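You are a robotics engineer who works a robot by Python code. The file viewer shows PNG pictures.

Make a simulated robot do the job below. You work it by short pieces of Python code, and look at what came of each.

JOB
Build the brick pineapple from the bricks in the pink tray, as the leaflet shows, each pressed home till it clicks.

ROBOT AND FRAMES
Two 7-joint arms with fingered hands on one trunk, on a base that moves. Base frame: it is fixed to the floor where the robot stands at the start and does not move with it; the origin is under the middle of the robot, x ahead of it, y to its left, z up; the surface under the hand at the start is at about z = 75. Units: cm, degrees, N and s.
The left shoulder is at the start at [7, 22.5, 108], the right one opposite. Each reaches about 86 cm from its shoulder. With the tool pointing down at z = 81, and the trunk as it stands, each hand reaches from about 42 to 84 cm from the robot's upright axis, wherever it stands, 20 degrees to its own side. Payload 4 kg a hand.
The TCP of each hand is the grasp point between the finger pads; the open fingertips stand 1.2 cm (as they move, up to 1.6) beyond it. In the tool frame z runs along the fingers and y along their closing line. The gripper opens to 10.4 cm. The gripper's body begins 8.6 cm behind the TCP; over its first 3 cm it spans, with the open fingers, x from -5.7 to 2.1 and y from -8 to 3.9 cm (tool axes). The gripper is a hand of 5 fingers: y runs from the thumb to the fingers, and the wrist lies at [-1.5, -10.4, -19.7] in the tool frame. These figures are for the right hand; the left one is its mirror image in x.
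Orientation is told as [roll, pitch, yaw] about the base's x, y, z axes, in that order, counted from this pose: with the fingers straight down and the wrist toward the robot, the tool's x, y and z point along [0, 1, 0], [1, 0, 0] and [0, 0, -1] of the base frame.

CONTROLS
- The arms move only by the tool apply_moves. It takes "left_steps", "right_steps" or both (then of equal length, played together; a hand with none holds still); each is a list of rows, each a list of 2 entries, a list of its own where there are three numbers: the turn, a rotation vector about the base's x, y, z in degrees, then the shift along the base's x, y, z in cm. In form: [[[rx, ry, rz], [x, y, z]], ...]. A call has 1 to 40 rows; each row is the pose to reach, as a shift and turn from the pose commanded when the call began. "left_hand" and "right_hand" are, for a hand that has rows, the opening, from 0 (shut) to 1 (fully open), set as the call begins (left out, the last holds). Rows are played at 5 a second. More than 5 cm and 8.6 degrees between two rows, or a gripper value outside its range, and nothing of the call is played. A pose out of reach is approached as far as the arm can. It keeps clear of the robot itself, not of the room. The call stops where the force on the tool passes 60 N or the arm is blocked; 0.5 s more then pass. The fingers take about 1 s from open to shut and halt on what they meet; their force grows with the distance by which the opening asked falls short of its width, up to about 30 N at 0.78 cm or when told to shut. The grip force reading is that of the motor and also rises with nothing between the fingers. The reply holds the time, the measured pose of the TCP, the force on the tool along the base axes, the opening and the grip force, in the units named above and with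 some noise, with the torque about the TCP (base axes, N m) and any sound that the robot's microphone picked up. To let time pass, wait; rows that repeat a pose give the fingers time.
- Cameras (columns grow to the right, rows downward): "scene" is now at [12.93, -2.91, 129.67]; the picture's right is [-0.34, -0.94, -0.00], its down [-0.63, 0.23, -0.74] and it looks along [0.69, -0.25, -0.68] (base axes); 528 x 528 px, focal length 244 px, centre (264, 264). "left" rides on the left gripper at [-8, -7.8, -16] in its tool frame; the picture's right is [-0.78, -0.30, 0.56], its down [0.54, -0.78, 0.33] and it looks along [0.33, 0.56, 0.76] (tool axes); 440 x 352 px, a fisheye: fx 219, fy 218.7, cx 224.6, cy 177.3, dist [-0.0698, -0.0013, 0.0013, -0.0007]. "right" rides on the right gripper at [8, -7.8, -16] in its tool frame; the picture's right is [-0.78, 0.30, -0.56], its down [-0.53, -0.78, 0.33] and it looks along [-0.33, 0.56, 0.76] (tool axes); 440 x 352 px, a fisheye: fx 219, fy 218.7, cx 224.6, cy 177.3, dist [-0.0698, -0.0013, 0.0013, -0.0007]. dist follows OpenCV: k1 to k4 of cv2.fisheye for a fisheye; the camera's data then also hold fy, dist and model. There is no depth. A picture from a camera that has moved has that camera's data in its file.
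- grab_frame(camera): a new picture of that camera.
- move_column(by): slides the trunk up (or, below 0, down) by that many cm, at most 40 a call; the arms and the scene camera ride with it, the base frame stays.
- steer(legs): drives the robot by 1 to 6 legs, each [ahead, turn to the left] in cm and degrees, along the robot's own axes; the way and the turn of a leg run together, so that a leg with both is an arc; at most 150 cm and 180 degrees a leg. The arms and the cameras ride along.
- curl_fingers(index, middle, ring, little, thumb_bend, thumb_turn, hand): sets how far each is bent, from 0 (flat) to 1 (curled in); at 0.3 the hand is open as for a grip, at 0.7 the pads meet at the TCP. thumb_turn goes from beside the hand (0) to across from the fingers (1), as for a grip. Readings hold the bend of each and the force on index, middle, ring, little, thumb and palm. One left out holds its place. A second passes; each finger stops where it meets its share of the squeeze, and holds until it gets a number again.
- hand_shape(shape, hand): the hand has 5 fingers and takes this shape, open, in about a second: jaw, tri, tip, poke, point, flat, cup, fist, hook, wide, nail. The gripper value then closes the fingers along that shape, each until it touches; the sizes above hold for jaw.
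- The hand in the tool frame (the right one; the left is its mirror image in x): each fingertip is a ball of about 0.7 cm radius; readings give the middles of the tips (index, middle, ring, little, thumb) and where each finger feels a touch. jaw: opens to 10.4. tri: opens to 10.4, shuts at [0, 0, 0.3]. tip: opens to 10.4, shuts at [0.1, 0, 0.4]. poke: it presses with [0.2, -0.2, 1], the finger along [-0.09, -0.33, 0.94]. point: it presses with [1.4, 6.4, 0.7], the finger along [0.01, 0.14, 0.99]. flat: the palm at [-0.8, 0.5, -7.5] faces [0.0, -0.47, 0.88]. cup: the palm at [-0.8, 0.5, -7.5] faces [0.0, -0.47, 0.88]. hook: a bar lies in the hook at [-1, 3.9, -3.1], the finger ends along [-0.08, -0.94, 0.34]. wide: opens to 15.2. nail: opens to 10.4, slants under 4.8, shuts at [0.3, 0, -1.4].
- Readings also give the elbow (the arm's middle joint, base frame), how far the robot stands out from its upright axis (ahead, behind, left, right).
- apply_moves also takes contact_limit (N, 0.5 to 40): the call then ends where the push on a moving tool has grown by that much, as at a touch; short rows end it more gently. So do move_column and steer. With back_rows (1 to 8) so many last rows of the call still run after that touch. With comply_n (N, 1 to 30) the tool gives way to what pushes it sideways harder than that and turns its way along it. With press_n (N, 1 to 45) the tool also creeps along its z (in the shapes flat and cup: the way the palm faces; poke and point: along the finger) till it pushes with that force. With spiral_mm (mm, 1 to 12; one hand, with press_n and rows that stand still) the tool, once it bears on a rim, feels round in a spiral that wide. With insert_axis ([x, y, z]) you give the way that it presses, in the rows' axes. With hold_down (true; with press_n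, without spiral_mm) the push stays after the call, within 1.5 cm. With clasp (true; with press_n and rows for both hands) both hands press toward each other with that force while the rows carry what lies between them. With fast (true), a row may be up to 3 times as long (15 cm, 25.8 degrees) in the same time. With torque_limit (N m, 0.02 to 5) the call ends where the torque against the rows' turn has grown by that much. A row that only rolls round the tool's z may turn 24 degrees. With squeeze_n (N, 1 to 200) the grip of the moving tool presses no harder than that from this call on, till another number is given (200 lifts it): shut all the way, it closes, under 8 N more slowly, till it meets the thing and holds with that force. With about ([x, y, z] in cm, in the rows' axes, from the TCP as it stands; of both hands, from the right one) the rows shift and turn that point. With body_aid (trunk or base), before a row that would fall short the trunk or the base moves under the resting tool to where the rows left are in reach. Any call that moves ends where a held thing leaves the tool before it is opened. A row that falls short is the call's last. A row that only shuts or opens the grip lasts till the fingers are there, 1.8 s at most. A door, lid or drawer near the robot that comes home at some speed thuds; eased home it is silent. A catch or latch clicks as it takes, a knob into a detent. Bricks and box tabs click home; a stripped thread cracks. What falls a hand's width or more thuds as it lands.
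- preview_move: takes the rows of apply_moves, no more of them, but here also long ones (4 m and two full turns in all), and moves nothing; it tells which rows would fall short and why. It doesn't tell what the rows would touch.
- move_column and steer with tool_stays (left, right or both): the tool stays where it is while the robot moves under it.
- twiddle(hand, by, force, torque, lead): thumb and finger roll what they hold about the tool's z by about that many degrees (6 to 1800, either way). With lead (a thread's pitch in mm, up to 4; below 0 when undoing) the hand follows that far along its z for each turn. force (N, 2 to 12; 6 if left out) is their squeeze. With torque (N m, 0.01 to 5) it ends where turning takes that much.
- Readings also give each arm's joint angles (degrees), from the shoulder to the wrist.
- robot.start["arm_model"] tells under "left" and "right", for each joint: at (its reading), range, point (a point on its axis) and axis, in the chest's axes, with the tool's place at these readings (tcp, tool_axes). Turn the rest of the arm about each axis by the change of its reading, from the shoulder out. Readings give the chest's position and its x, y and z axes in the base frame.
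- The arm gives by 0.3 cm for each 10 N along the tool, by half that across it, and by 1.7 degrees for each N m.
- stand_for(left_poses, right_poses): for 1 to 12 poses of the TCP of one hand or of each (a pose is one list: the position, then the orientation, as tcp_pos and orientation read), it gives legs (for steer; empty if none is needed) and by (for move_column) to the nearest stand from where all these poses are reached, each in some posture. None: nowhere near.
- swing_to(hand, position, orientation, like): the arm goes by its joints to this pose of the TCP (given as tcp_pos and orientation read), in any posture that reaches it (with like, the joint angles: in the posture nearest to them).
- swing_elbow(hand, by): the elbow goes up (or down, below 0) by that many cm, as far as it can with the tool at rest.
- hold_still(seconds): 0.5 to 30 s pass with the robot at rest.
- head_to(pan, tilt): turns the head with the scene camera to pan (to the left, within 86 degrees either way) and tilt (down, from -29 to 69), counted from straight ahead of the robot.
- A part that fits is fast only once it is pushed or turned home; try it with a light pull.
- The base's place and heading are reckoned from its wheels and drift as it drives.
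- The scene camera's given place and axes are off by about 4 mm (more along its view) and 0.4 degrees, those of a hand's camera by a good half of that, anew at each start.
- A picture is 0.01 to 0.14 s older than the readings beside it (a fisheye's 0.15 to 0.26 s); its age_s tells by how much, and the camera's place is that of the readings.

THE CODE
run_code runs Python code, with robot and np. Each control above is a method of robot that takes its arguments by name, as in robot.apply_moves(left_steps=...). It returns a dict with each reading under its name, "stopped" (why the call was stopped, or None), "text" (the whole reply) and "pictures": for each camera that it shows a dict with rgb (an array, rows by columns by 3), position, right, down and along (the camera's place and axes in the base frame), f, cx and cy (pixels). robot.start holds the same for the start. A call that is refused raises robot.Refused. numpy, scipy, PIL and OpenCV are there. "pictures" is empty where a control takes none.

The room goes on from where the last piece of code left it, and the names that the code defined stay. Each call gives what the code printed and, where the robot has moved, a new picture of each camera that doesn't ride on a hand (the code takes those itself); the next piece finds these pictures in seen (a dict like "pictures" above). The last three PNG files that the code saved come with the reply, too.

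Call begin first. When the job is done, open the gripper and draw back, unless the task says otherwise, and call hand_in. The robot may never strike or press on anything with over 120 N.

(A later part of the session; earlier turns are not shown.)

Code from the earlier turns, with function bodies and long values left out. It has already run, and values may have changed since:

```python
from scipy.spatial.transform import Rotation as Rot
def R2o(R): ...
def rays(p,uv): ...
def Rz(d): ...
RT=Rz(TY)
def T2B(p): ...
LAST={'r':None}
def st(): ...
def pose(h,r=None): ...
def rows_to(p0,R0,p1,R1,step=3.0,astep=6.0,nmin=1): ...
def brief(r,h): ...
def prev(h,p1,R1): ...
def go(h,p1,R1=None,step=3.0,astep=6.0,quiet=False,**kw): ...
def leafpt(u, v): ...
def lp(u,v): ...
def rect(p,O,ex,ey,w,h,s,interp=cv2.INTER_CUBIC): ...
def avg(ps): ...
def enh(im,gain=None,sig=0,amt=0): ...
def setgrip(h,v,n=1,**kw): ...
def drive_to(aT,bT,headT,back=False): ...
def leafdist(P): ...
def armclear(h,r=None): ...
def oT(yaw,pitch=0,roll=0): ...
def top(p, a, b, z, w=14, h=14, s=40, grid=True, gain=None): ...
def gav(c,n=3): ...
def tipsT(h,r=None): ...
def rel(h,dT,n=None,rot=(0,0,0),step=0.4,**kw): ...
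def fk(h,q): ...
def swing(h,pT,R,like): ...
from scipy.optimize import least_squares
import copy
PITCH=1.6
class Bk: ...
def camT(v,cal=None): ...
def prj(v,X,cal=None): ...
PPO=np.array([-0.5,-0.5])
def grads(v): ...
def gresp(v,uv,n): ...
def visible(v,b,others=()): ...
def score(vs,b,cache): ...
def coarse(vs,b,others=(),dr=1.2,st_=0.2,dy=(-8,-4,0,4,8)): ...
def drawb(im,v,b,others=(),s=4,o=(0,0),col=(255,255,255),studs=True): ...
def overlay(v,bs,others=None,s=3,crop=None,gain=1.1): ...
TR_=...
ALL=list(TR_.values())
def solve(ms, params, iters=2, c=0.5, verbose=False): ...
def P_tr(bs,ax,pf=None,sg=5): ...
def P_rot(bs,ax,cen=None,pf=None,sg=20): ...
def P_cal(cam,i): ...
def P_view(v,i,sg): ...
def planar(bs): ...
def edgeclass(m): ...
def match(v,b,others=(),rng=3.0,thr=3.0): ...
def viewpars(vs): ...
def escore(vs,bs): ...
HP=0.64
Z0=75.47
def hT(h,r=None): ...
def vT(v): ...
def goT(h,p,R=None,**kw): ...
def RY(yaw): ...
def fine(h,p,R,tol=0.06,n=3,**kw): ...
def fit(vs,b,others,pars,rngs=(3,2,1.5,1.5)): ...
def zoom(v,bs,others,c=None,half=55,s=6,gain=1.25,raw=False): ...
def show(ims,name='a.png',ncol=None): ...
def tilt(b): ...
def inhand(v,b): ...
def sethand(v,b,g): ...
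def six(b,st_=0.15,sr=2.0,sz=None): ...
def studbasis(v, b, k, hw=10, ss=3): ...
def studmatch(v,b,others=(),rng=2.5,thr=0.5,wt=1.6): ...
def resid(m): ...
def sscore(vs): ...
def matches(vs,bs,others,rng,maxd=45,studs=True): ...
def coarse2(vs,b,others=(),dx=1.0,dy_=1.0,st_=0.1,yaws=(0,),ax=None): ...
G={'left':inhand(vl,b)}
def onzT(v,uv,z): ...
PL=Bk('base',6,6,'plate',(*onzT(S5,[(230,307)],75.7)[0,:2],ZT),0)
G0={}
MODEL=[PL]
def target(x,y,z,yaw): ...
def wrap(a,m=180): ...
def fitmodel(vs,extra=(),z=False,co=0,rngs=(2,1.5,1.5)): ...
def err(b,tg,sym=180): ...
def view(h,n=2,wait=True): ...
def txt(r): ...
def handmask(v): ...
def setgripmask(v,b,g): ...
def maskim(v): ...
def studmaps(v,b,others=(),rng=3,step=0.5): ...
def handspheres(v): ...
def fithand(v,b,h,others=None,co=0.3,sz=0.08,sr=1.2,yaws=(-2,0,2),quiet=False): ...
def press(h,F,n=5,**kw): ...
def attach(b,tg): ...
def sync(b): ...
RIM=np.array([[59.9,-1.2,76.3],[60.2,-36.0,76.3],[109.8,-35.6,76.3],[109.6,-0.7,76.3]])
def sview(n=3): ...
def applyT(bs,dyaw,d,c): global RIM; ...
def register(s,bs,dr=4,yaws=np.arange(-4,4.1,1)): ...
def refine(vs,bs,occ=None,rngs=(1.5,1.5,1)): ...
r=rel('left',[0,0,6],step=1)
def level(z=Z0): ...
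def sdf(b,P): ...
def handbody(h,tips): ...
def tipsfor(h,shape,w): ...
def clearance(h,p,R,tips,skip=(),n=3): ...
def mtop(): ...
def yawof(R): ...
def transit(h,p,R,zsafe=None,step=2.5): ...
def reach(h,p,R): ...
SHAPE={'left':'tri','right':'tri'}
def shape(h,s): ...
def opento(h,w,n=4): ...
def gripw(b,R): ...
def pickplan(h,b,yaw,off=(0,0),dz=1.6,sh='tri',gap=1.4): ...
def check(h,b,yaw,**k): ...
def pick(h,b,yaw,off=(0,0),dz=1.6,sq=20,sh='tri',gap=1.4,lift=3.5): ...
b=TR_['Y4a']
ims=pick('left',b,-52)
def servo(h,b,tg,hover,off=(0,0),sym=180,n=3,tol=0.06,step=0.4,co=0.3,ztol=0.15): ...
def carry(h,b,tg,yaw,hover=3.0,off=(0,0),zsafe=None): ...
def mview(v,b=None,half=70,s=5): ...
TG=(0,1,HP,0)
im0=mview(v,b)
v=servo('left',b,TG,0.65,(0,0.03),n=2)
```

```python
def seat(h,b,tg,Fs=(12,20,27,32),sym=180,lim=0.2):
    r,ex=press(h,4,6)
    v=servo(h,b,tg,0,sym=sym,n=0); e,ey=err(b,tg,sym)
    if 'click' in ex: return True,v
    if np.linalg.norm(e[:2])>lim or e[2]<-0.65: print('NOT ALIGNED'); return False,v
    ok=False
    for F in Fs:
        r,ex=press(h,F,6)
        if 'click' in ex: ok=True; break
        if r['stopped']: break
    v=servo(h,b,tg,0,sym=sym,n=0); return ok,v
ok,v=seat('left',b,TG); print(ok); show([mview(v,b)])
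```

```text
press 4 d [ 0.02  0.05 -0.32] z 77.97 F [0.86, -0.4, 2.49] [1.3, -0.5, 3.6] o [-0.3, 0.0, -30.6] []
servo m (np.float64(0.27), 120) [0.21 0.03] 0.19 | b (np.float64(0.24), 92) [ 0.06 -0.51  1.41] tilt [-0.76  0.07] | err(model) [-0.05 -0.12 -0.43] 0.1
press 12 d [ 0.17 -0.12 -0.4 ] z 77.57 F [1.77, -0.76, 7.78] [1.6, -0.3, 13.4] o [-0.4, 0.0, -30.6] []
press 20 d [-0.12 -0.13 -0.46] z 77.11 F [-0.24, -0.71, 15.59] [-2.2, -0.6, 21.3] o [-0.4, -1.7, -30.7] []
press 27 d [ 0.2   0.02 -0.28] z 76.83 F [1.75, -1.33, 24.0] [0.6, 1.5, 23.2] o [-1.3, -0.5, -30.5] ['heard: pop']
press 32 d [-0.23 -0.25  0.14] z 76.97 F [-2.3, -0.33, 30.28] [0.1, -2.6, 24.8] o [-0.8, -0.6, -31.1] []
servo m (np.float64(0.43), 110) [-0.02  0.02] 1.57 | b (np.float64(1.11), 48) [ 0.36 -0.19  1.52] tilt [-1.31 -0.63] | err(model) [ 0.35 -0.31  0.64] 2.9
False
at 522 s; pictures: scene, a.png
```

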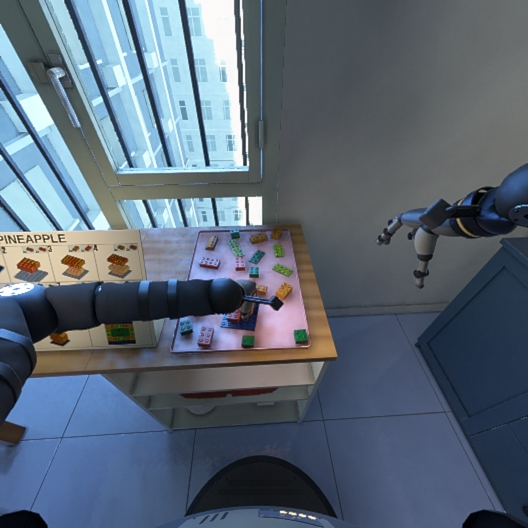

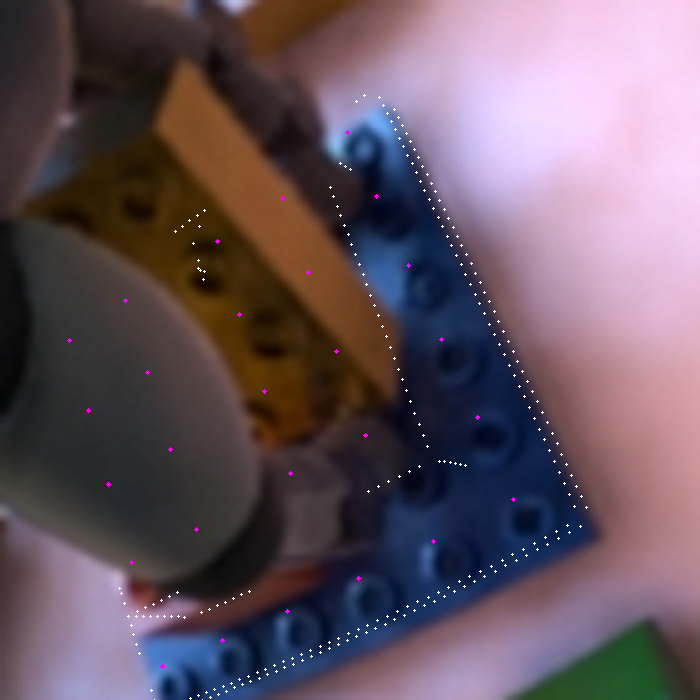

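```python
r=st(); print(r['left_mean force'],r['left_fingertips'],r['left_finger forces'],r['left_width'])
goT('right',np.array([68,-42,90.]),RY(45),quiet=True); goT('right',np.array([75,-38,83.]),RY(50),quiet=True)
vr=view('right'); vl=view('left'); s=sview()
show([zoom(vr,[PL],[],c=PL.p+[0,0,2],half=55,s=6,raw=True),zoom(vl,[PL],[],c=PL.p+[0,0,2],half=80,s=4,raw=True),zoom(s,[PL],[],half=35,s=9,raw=True)],ncol=2)
```

```text
[-1.91, -1.3, 32.26] [[-0.86, 2.63, 0.34], [0.84, 2.27, 0.25], [2.49, -0.71, -5.92], [3.6, -0.81, -6.47], [0.27, -2.4, 0.23]] [0.0, 0.0, 0.0, 0.0, 0.0, 0.1] 3.82
right T [ 68.56 -41.94  89.89] o [-0.5, 0.0, 26.0] F [0.1, -0.6, 0.7] w 10.23 stop None {}
  err 0.58 0.6
at 527 s; pictures: scene, a.png
```

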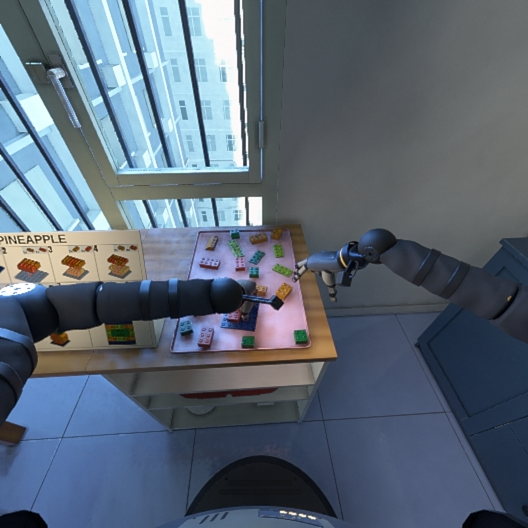

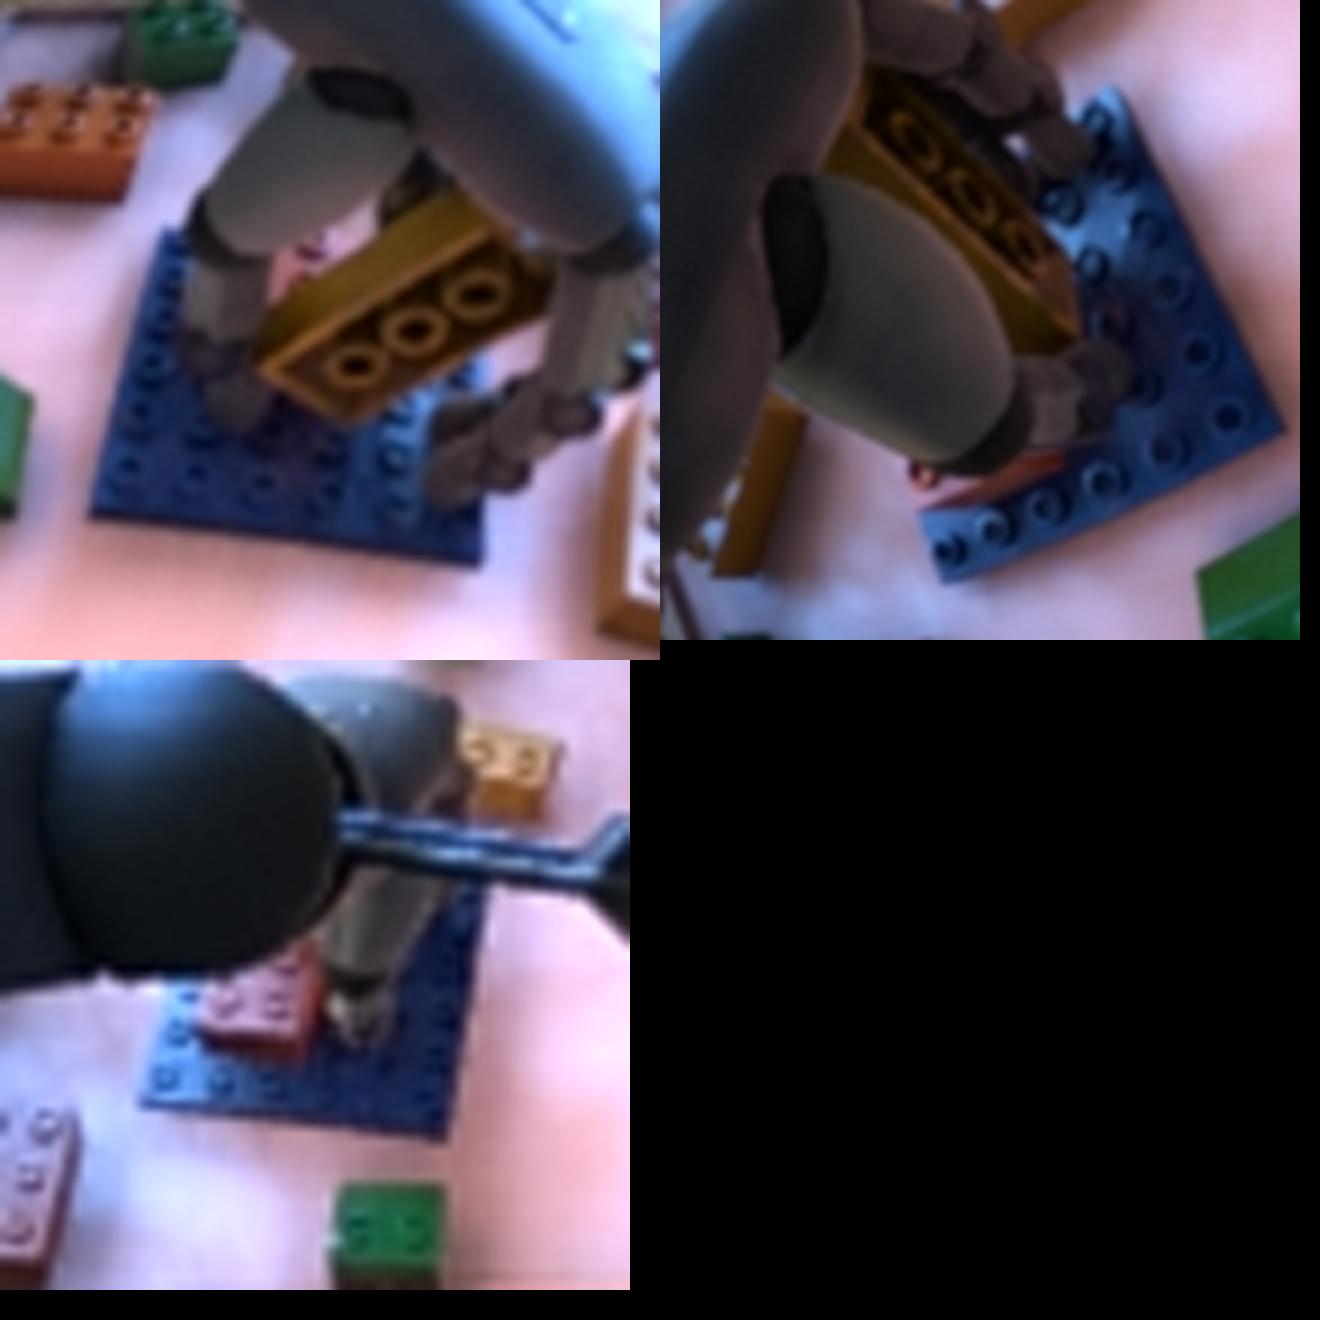

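```python
def crop0(v,c,half):
    u=prj(v,c)[0].astype(int); H_,W_=v['rgb'].shape[:2]
    return np.array([int(np.clip(u[0]-half,0,W_-2*half)),int(np.clip(u[1]-half,0,H_-2*half))])
def rayT(v,uv):
    p,R=camT(v); q=dict(v); q['position']=p; q['right'],q['down'],q['along']=R.T
    return p,rays(q,np.array(uv,float)-PPO)[0]
def triT(obs):
    A=np.zeros((3,3));bb=np.zeros(3)
    for v,uv in obs:
        p,d=rayT(v,uv);M=np.eye(3)-np.outer(d,d);A+=M;bb+=M@p
    X=np.linalg.solve(A,bb); return X,[np.round(prj(v,X)[0]-uv,1) for v,uv in obs]
c=PL.p+[0,0,2]; ur=lambda x,y:crop0(vr,c,55)+np.array([x,y])/6-.5; ul=lambda x,y:crop0(vl,c,80)+np.array([x-660,y])/4-.5
T3=[triT([(vr,ur(*a_)),(vl,ul(*b_))]) for a_,b_ in [((353,366),(1020,250)),((413,329),(968,200)),((476,292),(915,148))]]
for t in T3: print(t)
ex=T3[2][0]-T3[0][0]; ex/=np.linalg.norm(ex); cen=T3[1][0]
def res(x):
    R=Rot.from_rotvec(x[3:]).as_matrix(); W=lambda P:np.array(P)@R.T+x[:3]
    o=[prj(vr,W([(-1.6,0,0),(0,0,0),(1.6,0,0),(-3.2,1.6,0),(-3.2,-1.6,0),(3.2,1.6,0)]))-np.array([ur(353,366),ur(413,329),ur(476,292),ur(262,368),ur(350,422),ur(505,222)]),
       prj(vl,W([(-1.6,0,0),(0,0,0),(1.6,0,0)]))-np.array([ul(1020,250),ul(968,200),ul(915,148)])]
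    return np.concatenate([q.ravel() for q in o])
best=None
for sgn in (1,-1):
    ez=np.array([0,1.,0]); ez-=ex*(ez@ex); ez/=np.linalg.norm(ez); ez*=sgn; R=np.c_[ex,np.cross(ez,ex),ez]
    s_=least_squares(res,np.r_[cen,Rot.from_matrix(R).as_rotvec()]); print(sgn,s_.cost,s_.x[:3]); print(Rot.from_rotvec(s_.x[3:]).as_matrix())
    if best is None or s_.cost<best.cost: best=s_
for i in range(4):
    r=rel('left',[0,0,0.25],n=2); r=st(); print(r['left_mean force'],hT('left')[0],r['left_width'])
    if r['left_mean force'][2]<6: break
vr2=view('right'); show([zoom(vr2,[PL],[],c=c,half=55,s=6,raw=True)])
```

```text
(array([ 71.66, -19.76,  79.04]), [array([ 0.2, -0.1]), array([0.3, 0.2])])
(array([ 72.51, -19.88,  80.42]), [array([-0.1,  0.1]), array([-0.1, -0.1])])
(array([ 73.36, -19.98,  81.75]), [array([-0.4,  0.4]), array([-0.9, -0.4])])
1 2.7940371681112213 [ 72.61 -19.81  80.31]
[[ 0.54 -0.84 -0.06]
 [-0.08  0.02 -1.  ]
 [ 0.84  0.54 -0.06]]
-1 2.794037168154858 [ 72.61 -19.81  80.31]
[[ 0.54 -0.84 -0.06]
 [-0.08  0.02 -1.  ]
 [ 0.84  0.54 -0.06]]
[-0.02, -2.61, 28.86] [ 71.95 -19.73  76.96] 4.08
[0.23, -2.25, 24.04] [ 71.97 -19.71  76.99] 4.07
[-0.46, -2.79, 20.97] [ 71.91 -19.66  77.1 ] 4.01
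[-1.0, -2.43, 16.71] [ 71.94 -19.63  77.08] 4.03
at 532 s; pictures: scene, a.png
```

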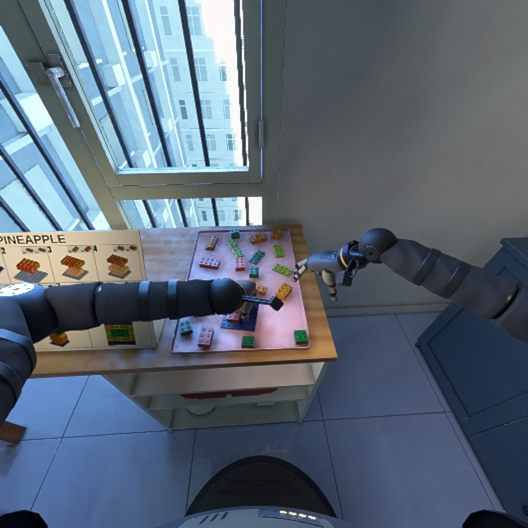

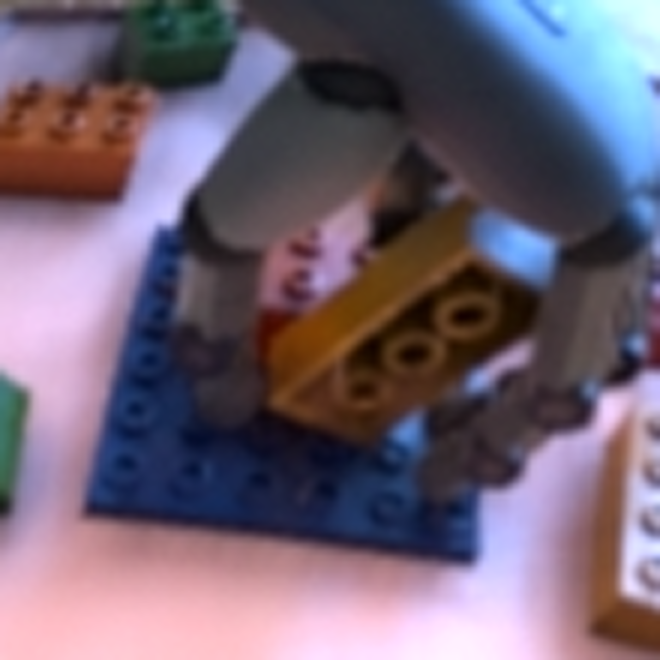

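```python
for i in range(6):
    r=rel('left',[0,0,0.25],n=2); r=st(); print(r['left_mean force'],hT('left')[0],r['left_width'])
    if r['left_mean force'][2]<1.5: break
ims=[zoom(view('right'),[PL],[],c=c,half=55,s=4,raw=True)]
for w in (0.5,0.62,0.75):
    r=setgrip('left',w,4); txt(r); ims.append(zoom(view('right'),[PL],[],c=c,half=55,s=4,raw=True))
show(ims,ncol=2)
```

```text
[-0.44, -1.31, 12.12] [ 72.07 -19.51  77.06] 4.01
[-0.71, -0.79, 9.62] [ 71.94 -19.54  77.06] 4.01
[-1.35, -1.48, 6.31] [ 71.87 -19.54  77.25] 4.01
[-0.53, 0.12, 3.37] [ 71.88 -19.27  77.25] 3.95
[-0.48, -0.25, 0.8] [ 71.82 -19.22  77.45] 4.04
t: 540.0
left joints allow a turn about the tool's z of: [50.0, -120.0]
t: 541.9
left joints allow a turn about the tool's z of: [50.0, -120.0]
t: 543.6
left joints allow a turn about the tool's z of: [50.0, -120.0]
at 544 s; pictures: scene, a.png
```

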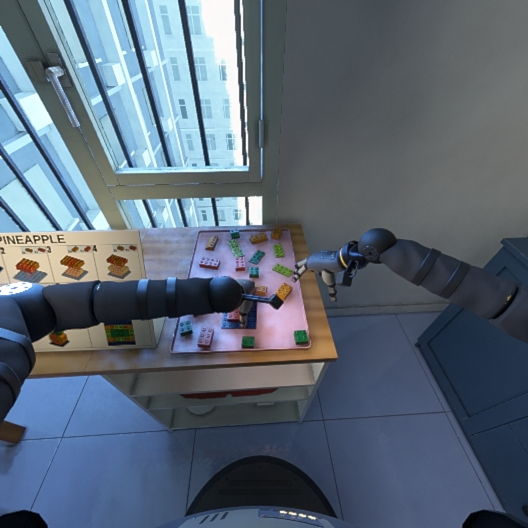

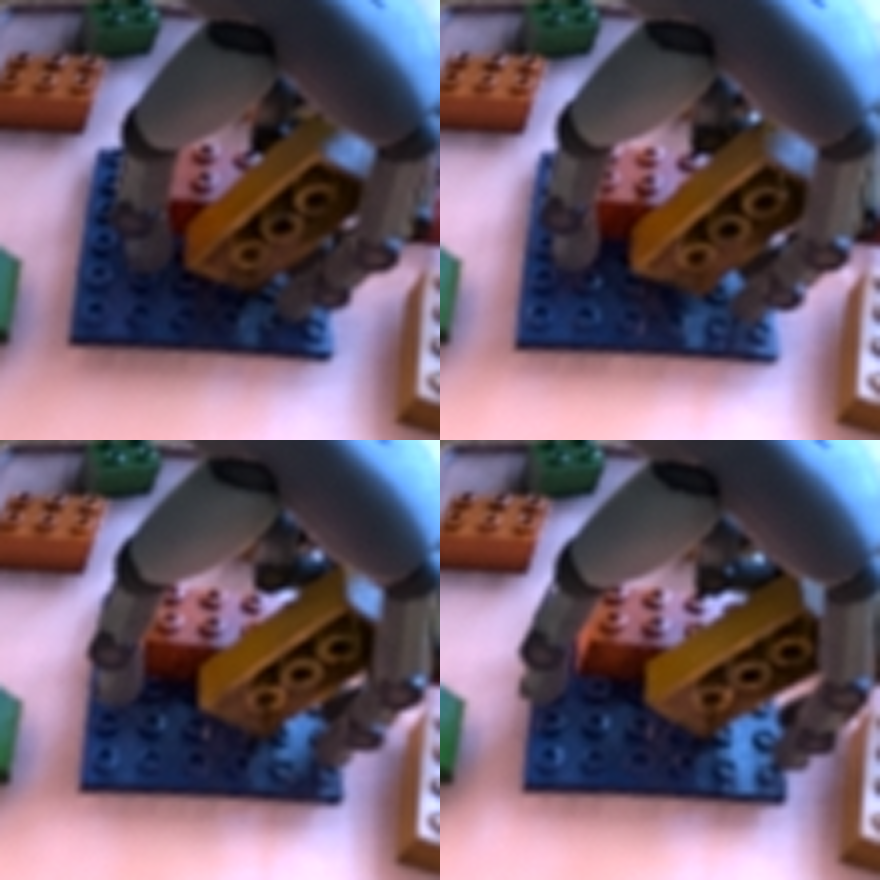

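```python
ims=[]
rel('left',[0,0,0.4],n=2)
for w in (0.88,1.0):
    r=setgrip('left',w,4)
ims.append(zoom(view('right'),[PL],[],c=c,half=55,s=4,raw=True))
for i in range(2):
    r=rel('left',[1.2,-0.2,0.2],step=0.15); txt(r); ims.append(zoom(view('right'),[PL],[],c=c,half=55,s=4,raw=True))
show(ims)
```

```text
t: 554.7
left joints allow a turn about the tool's z of: [200.0, -120.0]
t: 557.5
left joints allow a turn about the tool's z of: [190.0, -130.0]
at 558 s; pictures: scene, a.png
```

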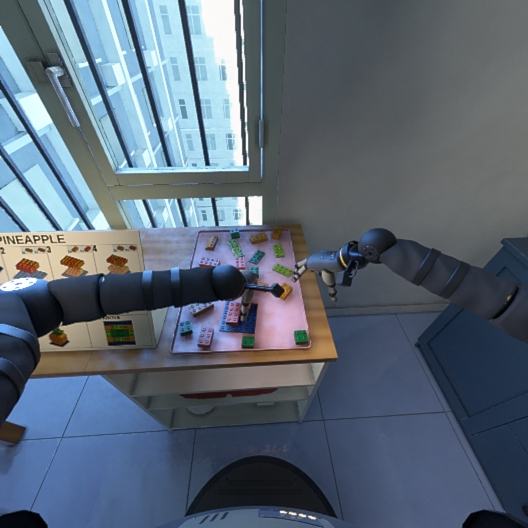

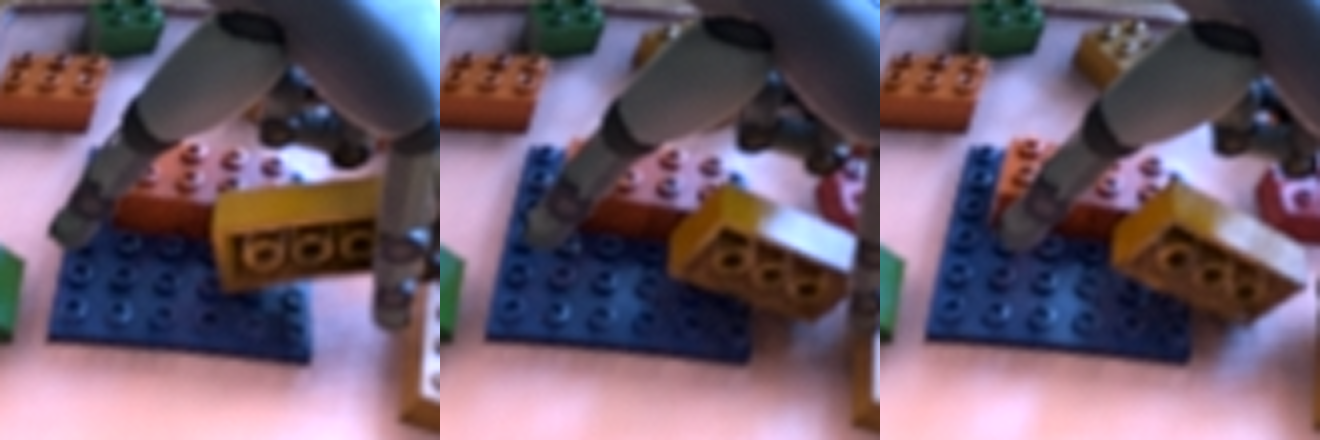

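```python
rel('left',[0,0,7],step=0.7)
goT('left',np.array([71,-11,86.]),RY(-10),quiet=True); vl=view('left')
goT('left',np.array([66,-6,98.]),RY(0),quiet=True); armclear('left')
goT('right',np.array([77,-27,85.]),RY(45),quiet=True); vr=view('right')
s=sview()
print(coarse2([vr,vl],PL,MODEL,0.8,0.8,0.1,yaws=(-4,-2,0,2,4))); level()
print(fitmodel([vr,vl],ALL),PL.p,PL.yaw)
show([overlay(vr,ALL+MODEL,s=4,crop=(60,90,260,290)),overlay(vl,ALL+MODEL,s=4,crop=(190,100,390,300))])
show([overlay(s,ALL+MODEL,s=7,crop=(165,220,320,360))],'b.png')
```

```text
left elbow [ 48.61  25.88 113.21] wrist [ 55.77  -4.39 117.68] forearm-leaf 27.6 cam-leaf 28.5 hand-leaf 12.3 q [89.1, 54.0, -79.6, 132.5, 59.6, -90.1, 77.7]
(np.float64(66.7), array([ 0.54,  0.21, -0.  ]), 4)
((np.float64(0.57), 491), array([-0.04, -0.05,  0.  ]), np.float64(-0.66)) [ 72.33 -17.25  75.47] 173.67800126618647
at 566 s; pictures: scene, a.png, b.png
```

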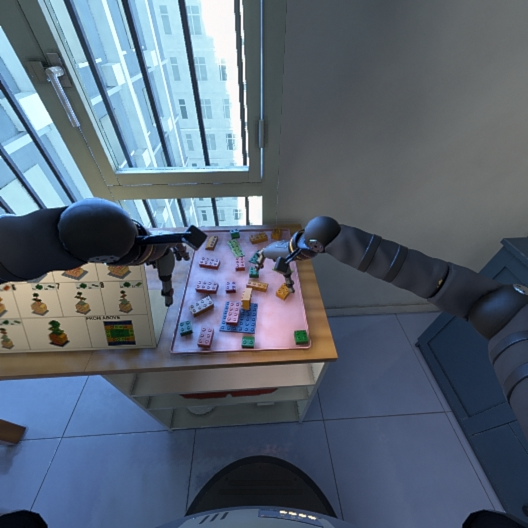

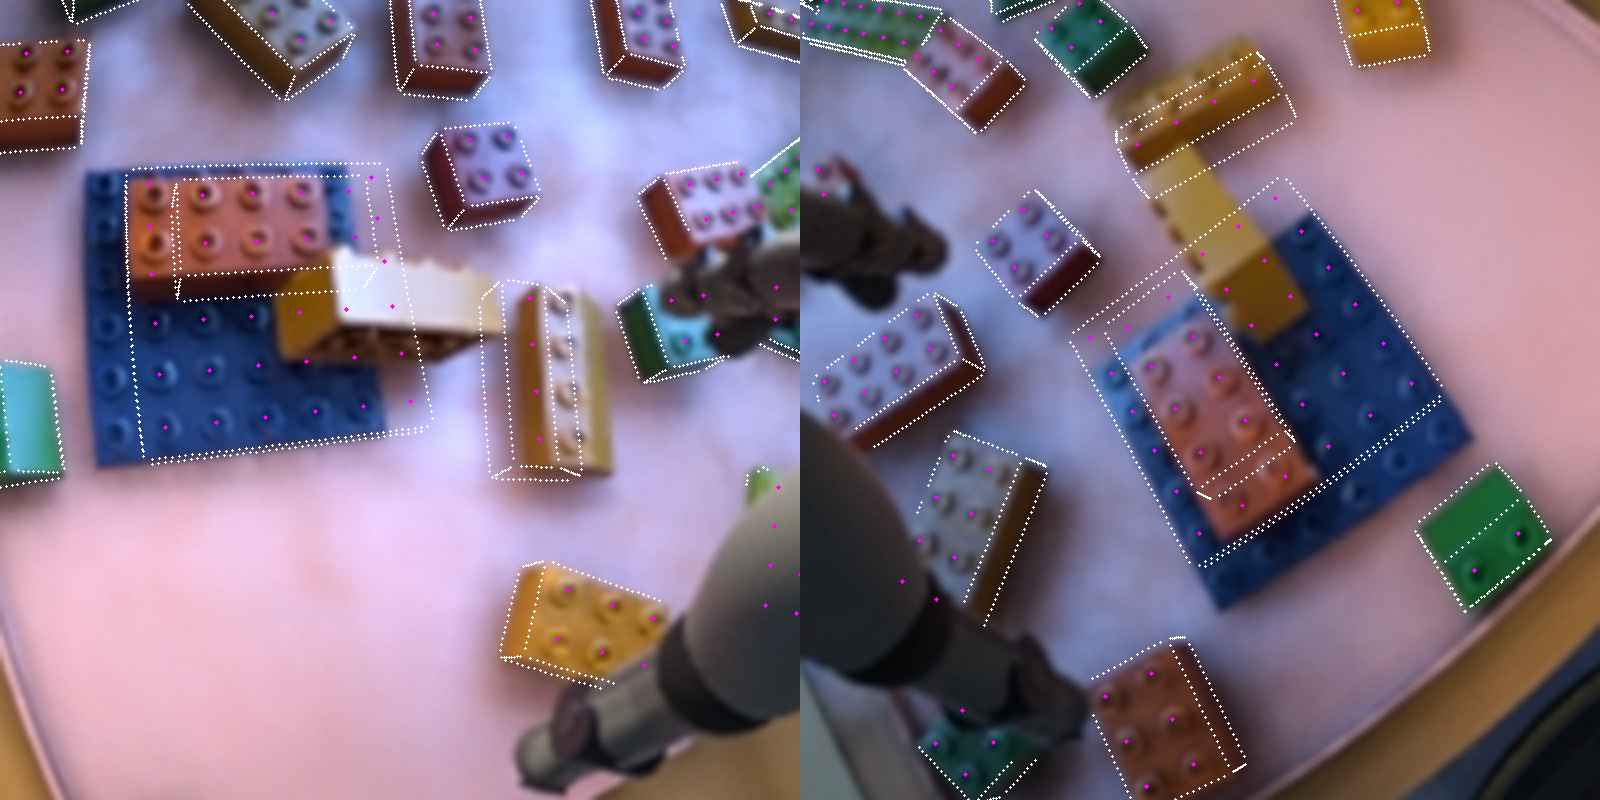

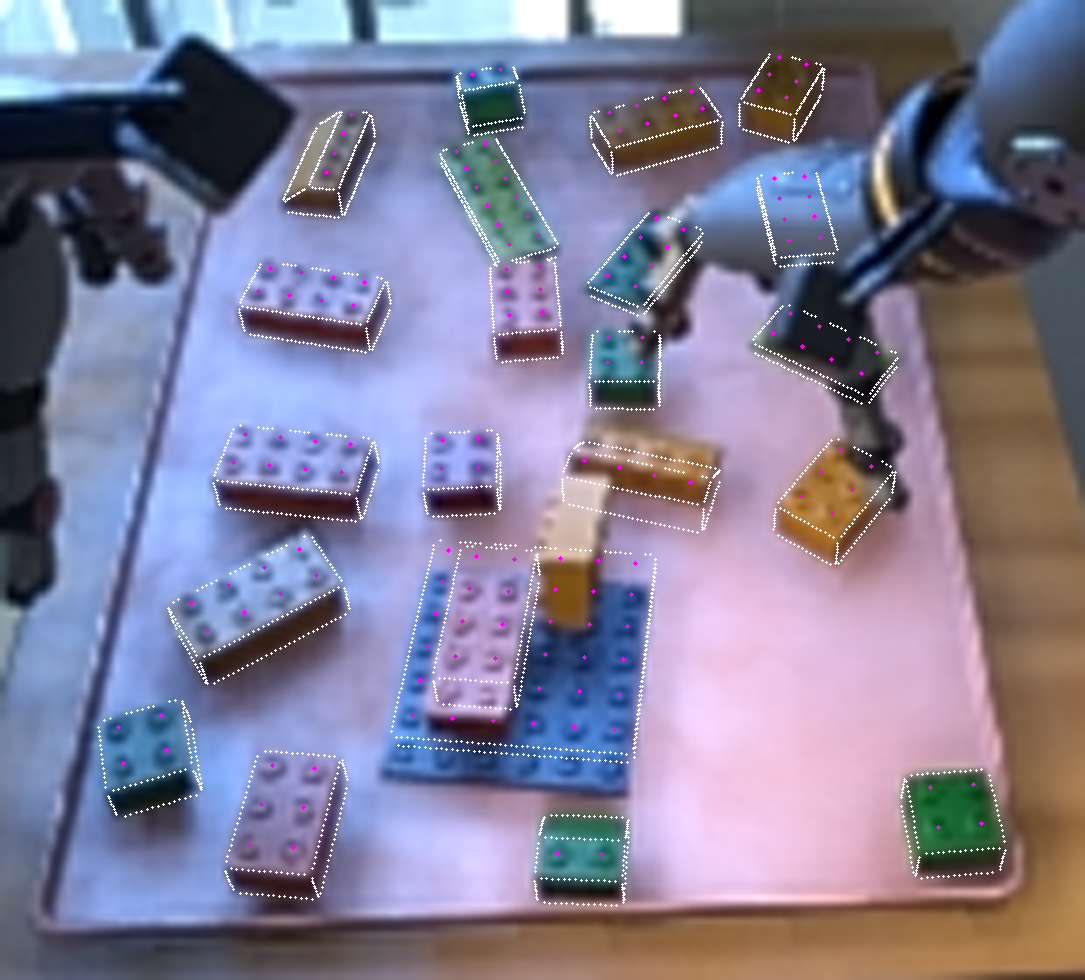

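```python
PL.p=PL.p+PL.R[:,0]*1.6; level(); print(fitmodel([vr,vl],ALL),PL.p,PL.yaw)
x=TR_['YSa']; x.p+=[1.3,0,0]; print(coarse2([vr,vl],x,ALL,0.6,0.6,0.1,yaws=(-4,-2,0,2,4)),fit([vr,vl],x,ALL,planar([x])),x.p,x.yaw)
o=TR_['O4a']; oo=copy.deepcopy(o); print('orange free fit',fit([vr,vl],oo,[PL,oo],six(oo,0.5,5)),(oo.p-o.p)@PL.R,tilt(oo),wrap(oo.yaw-o.yaw))
b=TR_['Y4a']
ur=lambda x,y:np.array([60+x/4-.5,90+y/4-.5]); ul=lambda x,y:np.array([190+(x-800)/4-.5,100+y/4-.5])
# brick x along +a, z (studs) toward +b, so y = z cross x points down
def res(x):
    R=Rot.from_rotvec(x[3:]).as_matrix(); W=lambda P:np.array(P)@R.T+x[:3]
    o_=[prj(vr,W([(-3.2,-1.6,0),(-3.2,-1.6,1.92),(-3.2,1.6,0),(-3.2,1.6,1.92),(3.2,-1.6,0)]))-np.array([ur(335,321),ur(333,255),ur(283,358),ur(275,296),ur(503,333)]),
       prj(vl,W([(-3.2,-1.6,0),(-3.2,-1.6,1.92),(-3.2,1.6,0),(-3.2,1.6,1.92)]))-np.array([ul(1272,243),ul(1216,281),ul(1310,308),ul(1263,343)])]
    return np.concatenate([q.ravel() for q in o_])
R=np.c_[[1,0,0],[0,0,-1],[0,1,0]]
s_=least_squares(res,np.r_[76.5,-20,78,Rot.from_matrix(R).as_rotvec()]); b.p=s_.x[:3]; b.R=Rot.from_rotvec(s_.x[3:]).as_matrix(); print(s_.cost,b.p); print(b.R)
for rng in (2.5,2,1.5): print(solve(matches([vr,vl],[b],ALL+MODEL+[b],rng,studs=False),six(b,0.5,5),2)[:2])
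print(b.p);print(b.R)
show([zoom(vr,[b]+MODEL+[x],[b]+MODEL,half=70,s=5),zoom(vl,[b]+MODEL+[x],[b]+MODEL,half=70,s=5)])
```

```text
((np.float64(0.46), 643), array([-0.03,  0.01,  0.  ]), np.float64(-0.04)) [ 70.71 -17.07  75.47] 173.63986949764515
(np.float64(49.2), array([-0.09, -0.29,  0.  ]), 0) (np.float64(0.61), 317) [ 81.86 -22.34  75.47] -107.30546738807818
orange free fit (np.float64(0.42), 255) [-0.01 -0.    0.05] [-0.82 -1.06] -0.021310162787045783
3.232062108215377 [ 75.23 -20.25  78.06]
[[ 0.94 -0.32  0.12]
 [-0.1   0.06  0.99]
 [-0.33 -0.94  0.02]]
(np.float64(0.5115085112158683), 253)
(np.float64(0.4948481192388192), 250)
(np.float64(0.4748290058853451), 246)
[ 75.22 -20.24  78.11]
[[ 0.94 -0.32  0.11]
 [-0.1   0.04  0.99]
 [-0.32 -0.95  0.01]]
at 566 s; pictures: a.png
```

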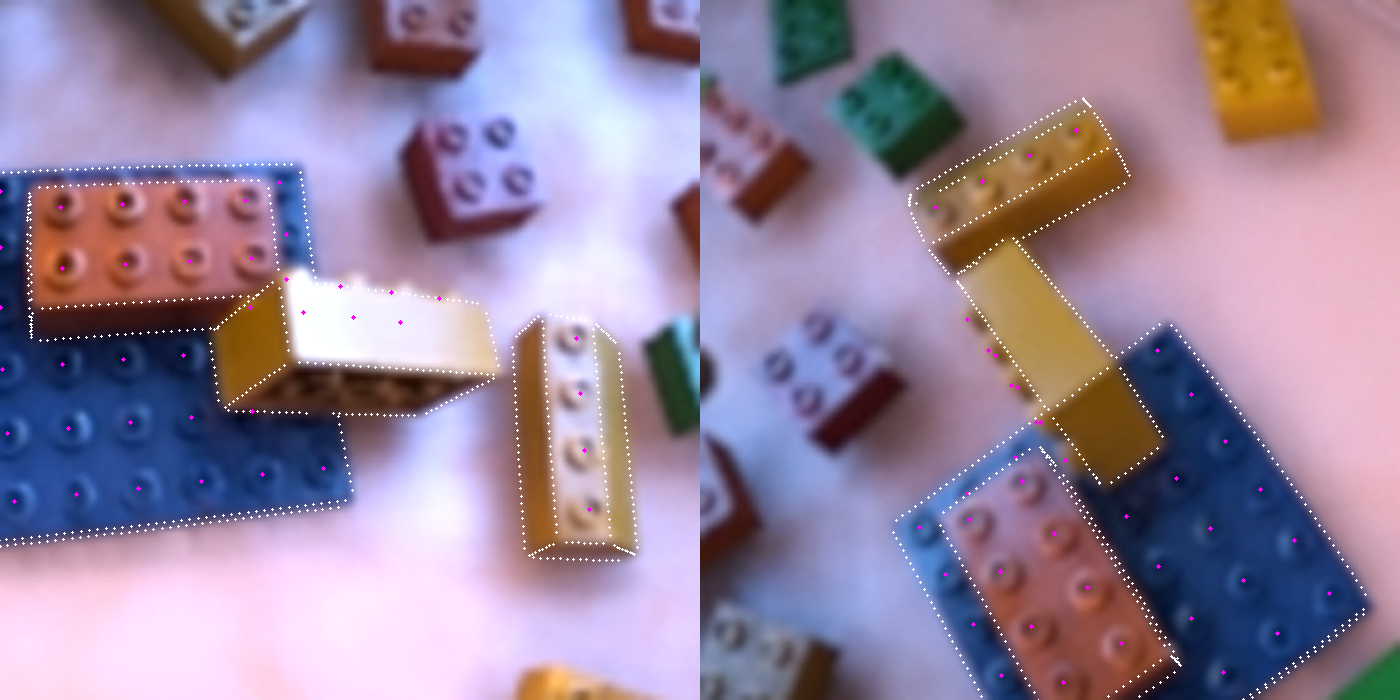

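```python
h='right'
R=np.c_[-b.R[:,0],b.R[:,2],b.R[:,1]]
p=b.W(np.array([[1.6,-0.35-0.3,1.1]]))[0]
print(p,R2o(RT@R),clearance(h,p,R,tipsfor(h,'tri',3.8),[b],4))
print(opento(h,3.8,6))
rows=rows_to(*pose(h),T2B(p),RT@R,4,8); print(robot.preview_move(right_steps=rows)['text'].split('\n')[0])
goT(h,p-R[:,2]*5,R); fine(h,p-R[:,2]*3,R)
r=goT(h,p,R,step=0.35,contact_limit=3); v=view(h)
r=setgrip(h,0.1,6,squeeze_n=8); brief(r,h); print(r[h+'_fingertips'],r[h+'_finger forces'])
v2=view(h); g=inhand(v2,b)
show([zoom(v,[b],[b],half=60,s=5),zoom(v2,[b],[b],half=60,s=5)])
```

```text
[ 77.05 -19.34  78.22] [18.86 -0.48 64.43] [(0.75, 'R2'), (1.22, 'base'), (1.79, 'O4a'), (2.13, 'YSa')]
3.65
every row is in reach
right T [ 78.61 -19.42  83.  ] o [18.9, -0.9, 64.4] F [-0.2, -0.4, -0.1] w 3.81 stop None {}
  err 0.15 0.4
right T [ 77.   -19.28  78.14] o [19.1, -0.3, 64.5] F [-0.5, 0.2, 1.2] w 3.81 stop None {}
  err 0.11 0.3
right T [ 77.08 -19.3   78.26] o [18.9, -0.4, 64.5] F [1.0, -1.1, 2.7] w 1.24 stop None {}
[[0.79, 0.95, 0.38], [-0.86, 1.13, 0.39], [-2.48, -0.67, -6.3], [-3.72, -0.68, -6.9], [0.01, -0.96, 0.1]] [0.1, 0.0, 0.0, 0.0, 0.0, 0.1]
at 578 s; pictures: scene, a.png
```

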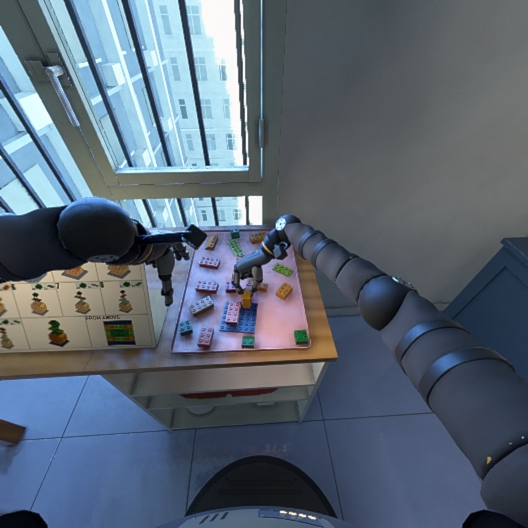

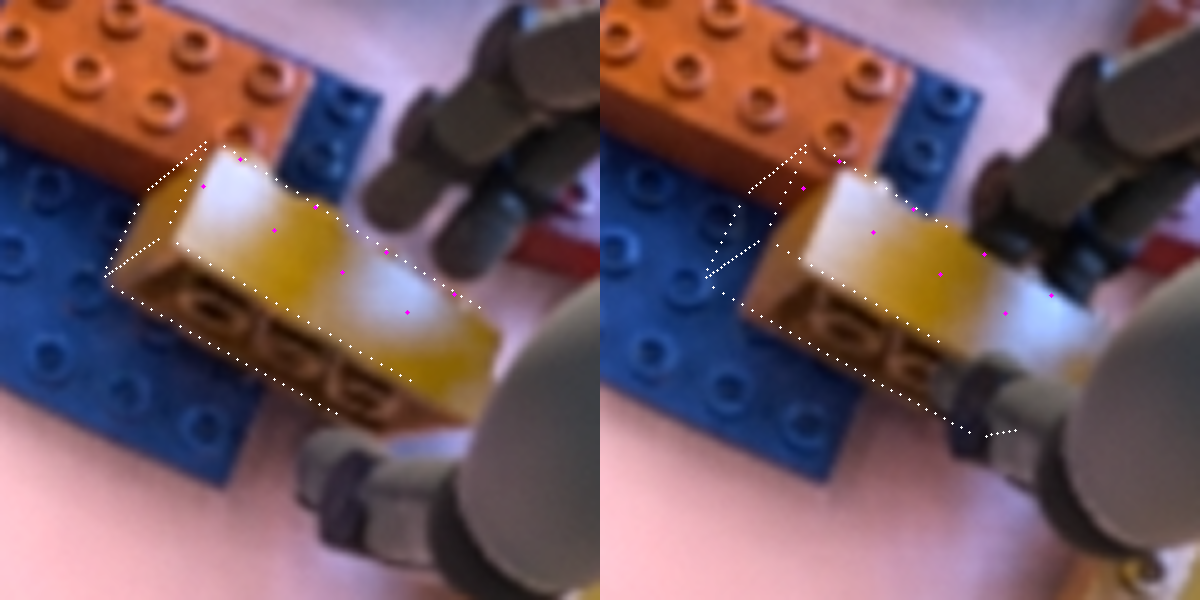

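```python
b.p=b.p+b.R[:,0]*0.7; g=inhand(v2,b)
r=rel(h,[0,0,4],step=0.5); brief(r,h)
goT(h,np.array([71.5,-26.5,81.]),RY(83),step=1.2,astep=4)
v=view(h); sethand(v,b,g); v['grip']=(1.0,-1.0)
for rng in (4,3,2,1.5): print(solve(matches([v],[b],[b],rng,studs=False),six(b,0.3,5),2)[:2])
print(b.p);print(b.R); g=inhand(v,b); print(LAST['r']['right_finger forces'])
show([zoom(v,[b],[b],half=60,s=5)])
```

```text
right T [ 77.09 -19.22  82.25] o [18.9, -0.4, 64.5] F [0.7, -0.2, -1.0] w 0.88 stop None {}
right T [ 71.57 -26.61  80.77] o [0.4, -0.3, 63.9] F [0.2, 0.5, -1.0] w 0.72 stop None {}
  err 0.26 0.5
(np.float64(1.135561929819406), 69)
(np.float64(0.7521883215638604), 57)
(np.float64(0.509428470776495), 52)
(np.float64(0.34416066143998286), 48)
[ 70.49 -27.91  81.15]
[[ 0.99  0.03  0.15]
 [-0.13 -0.29  0.95]
 [ 0.08 -0.96 -0.28]]
[1.5, 1.4, 0.0, 0.0, 1.2, 0.0]
at 582 s; pictures: scene, a.png
```

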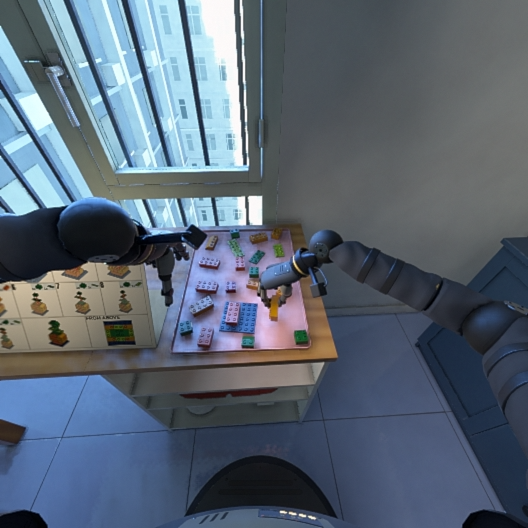

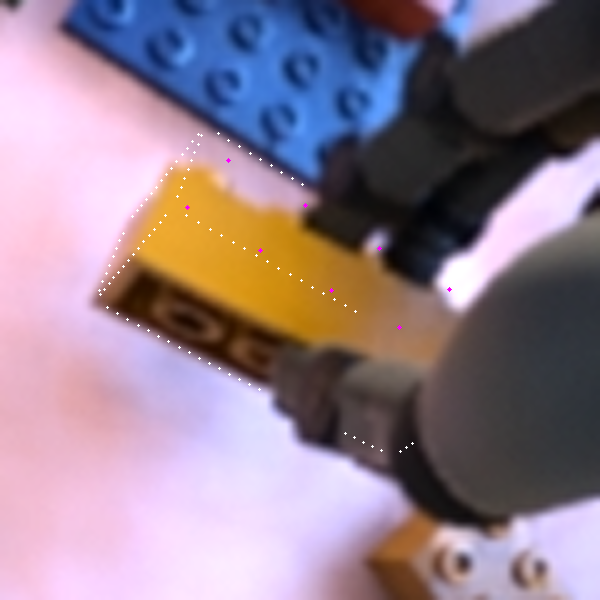

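```python
r=rel(h,[0,0,-2.2],step=0.5); r=rel(h,[0,0,-1.6],step=0.12,contact_limit=1.5); brief(r,h)
v=view(h); print(LAST['r']['right_mean force'],LAST['r']['right_finger forces'],tipsT(h)); s=sview()
c=np.array([71,-26.5,77]); show([zoom(v,[b],[b],c=c,half=60,s=5,raw=True),zoom(s,[b],[b],c=c,half=25,s=12,raw=True)])
```

```text
right T [ 71.32 -26.72  77.32] o [0.4, -0.2, 63.8] F [-0.6, -0.8, 1.9] w 0.92 stop None {}
[-0.24, -0.37, 2.92] [0.1, 0.2, 0.0, 0.0, 0.1, 0.1] [[ 70.69 -25.33  76.87]
 [ 72.41 -25.52  76.83]
 [ 73.77 -27.78  82.95]
 [ 74.97 -28.    83.36]
 [ 71.05 -28.22  76.88]]
at 587 s; pictures: scene, a.png
```

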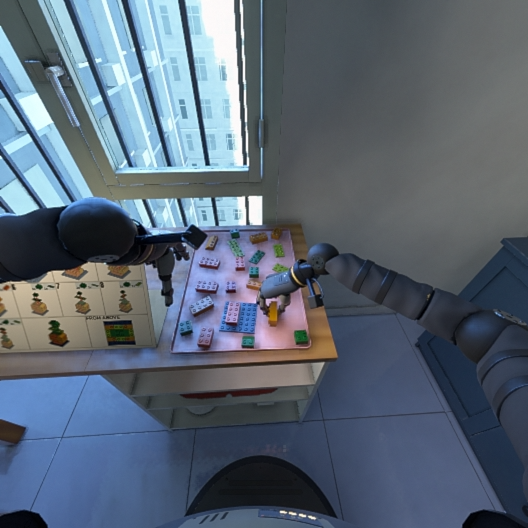

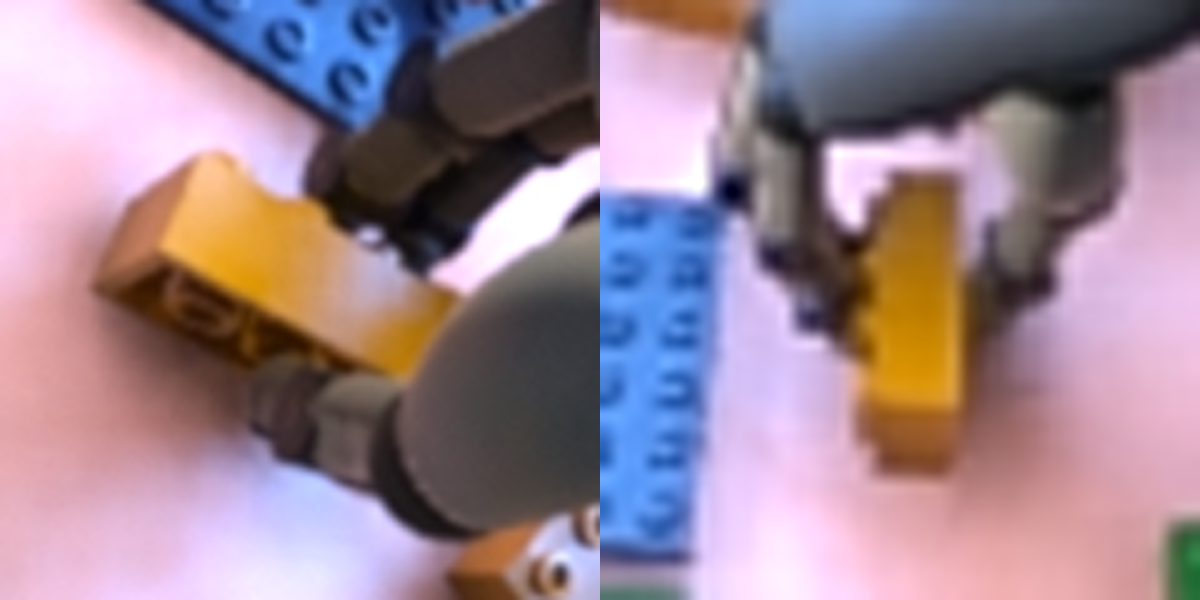

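```python
r=setgrip(h,0.4,4); r=rel(h,[0,0,1.55],step=0.4); r=setgrip(h,0.75,4); print(tipsT(h))
v0=view(h)
r=rel(h,[-0.9,-2.3,0],step=0.5); print(tipsT(h)[[0,1,4]])
r=rel(h,[-0.3,-2.6,0.0],step=0.15); txt(r); print(tipsT(h)[[0,1,4]])
v=view(h); s=sview()
show([zoom(v0,[b],[b],c=c,half=60,s=4,raw=True),zoom(v,[b],[b],c=c,half=60,s=4,raw=True),zoom(s,[b],[b],c=c,half=25,s=9,raw=True)])
```

```text
[[ 71.09 -21.93  78.18]
 [ 72.89 -22.14  78.17]
 [ 73.91 -27.6   84.23]
 [ 74.95 -27.77  84.76]
 [ 70.8  -31.26  78.29]]
[[ 70.23 -24.25  78.46]
 [ 72.03 -24.46  78.45]
 [ 69.96 -33.59  78.56]]
t: 597.2
right joints allow a turn about the tool's z of: [190.0, -140.0]
[[ 69.86 -26.84  78.17]
 [ 71.66 -27.05  78.16]
 [ 69.55 -36.17  78.28]]
at 598 s; pictures: scene, a.png
```

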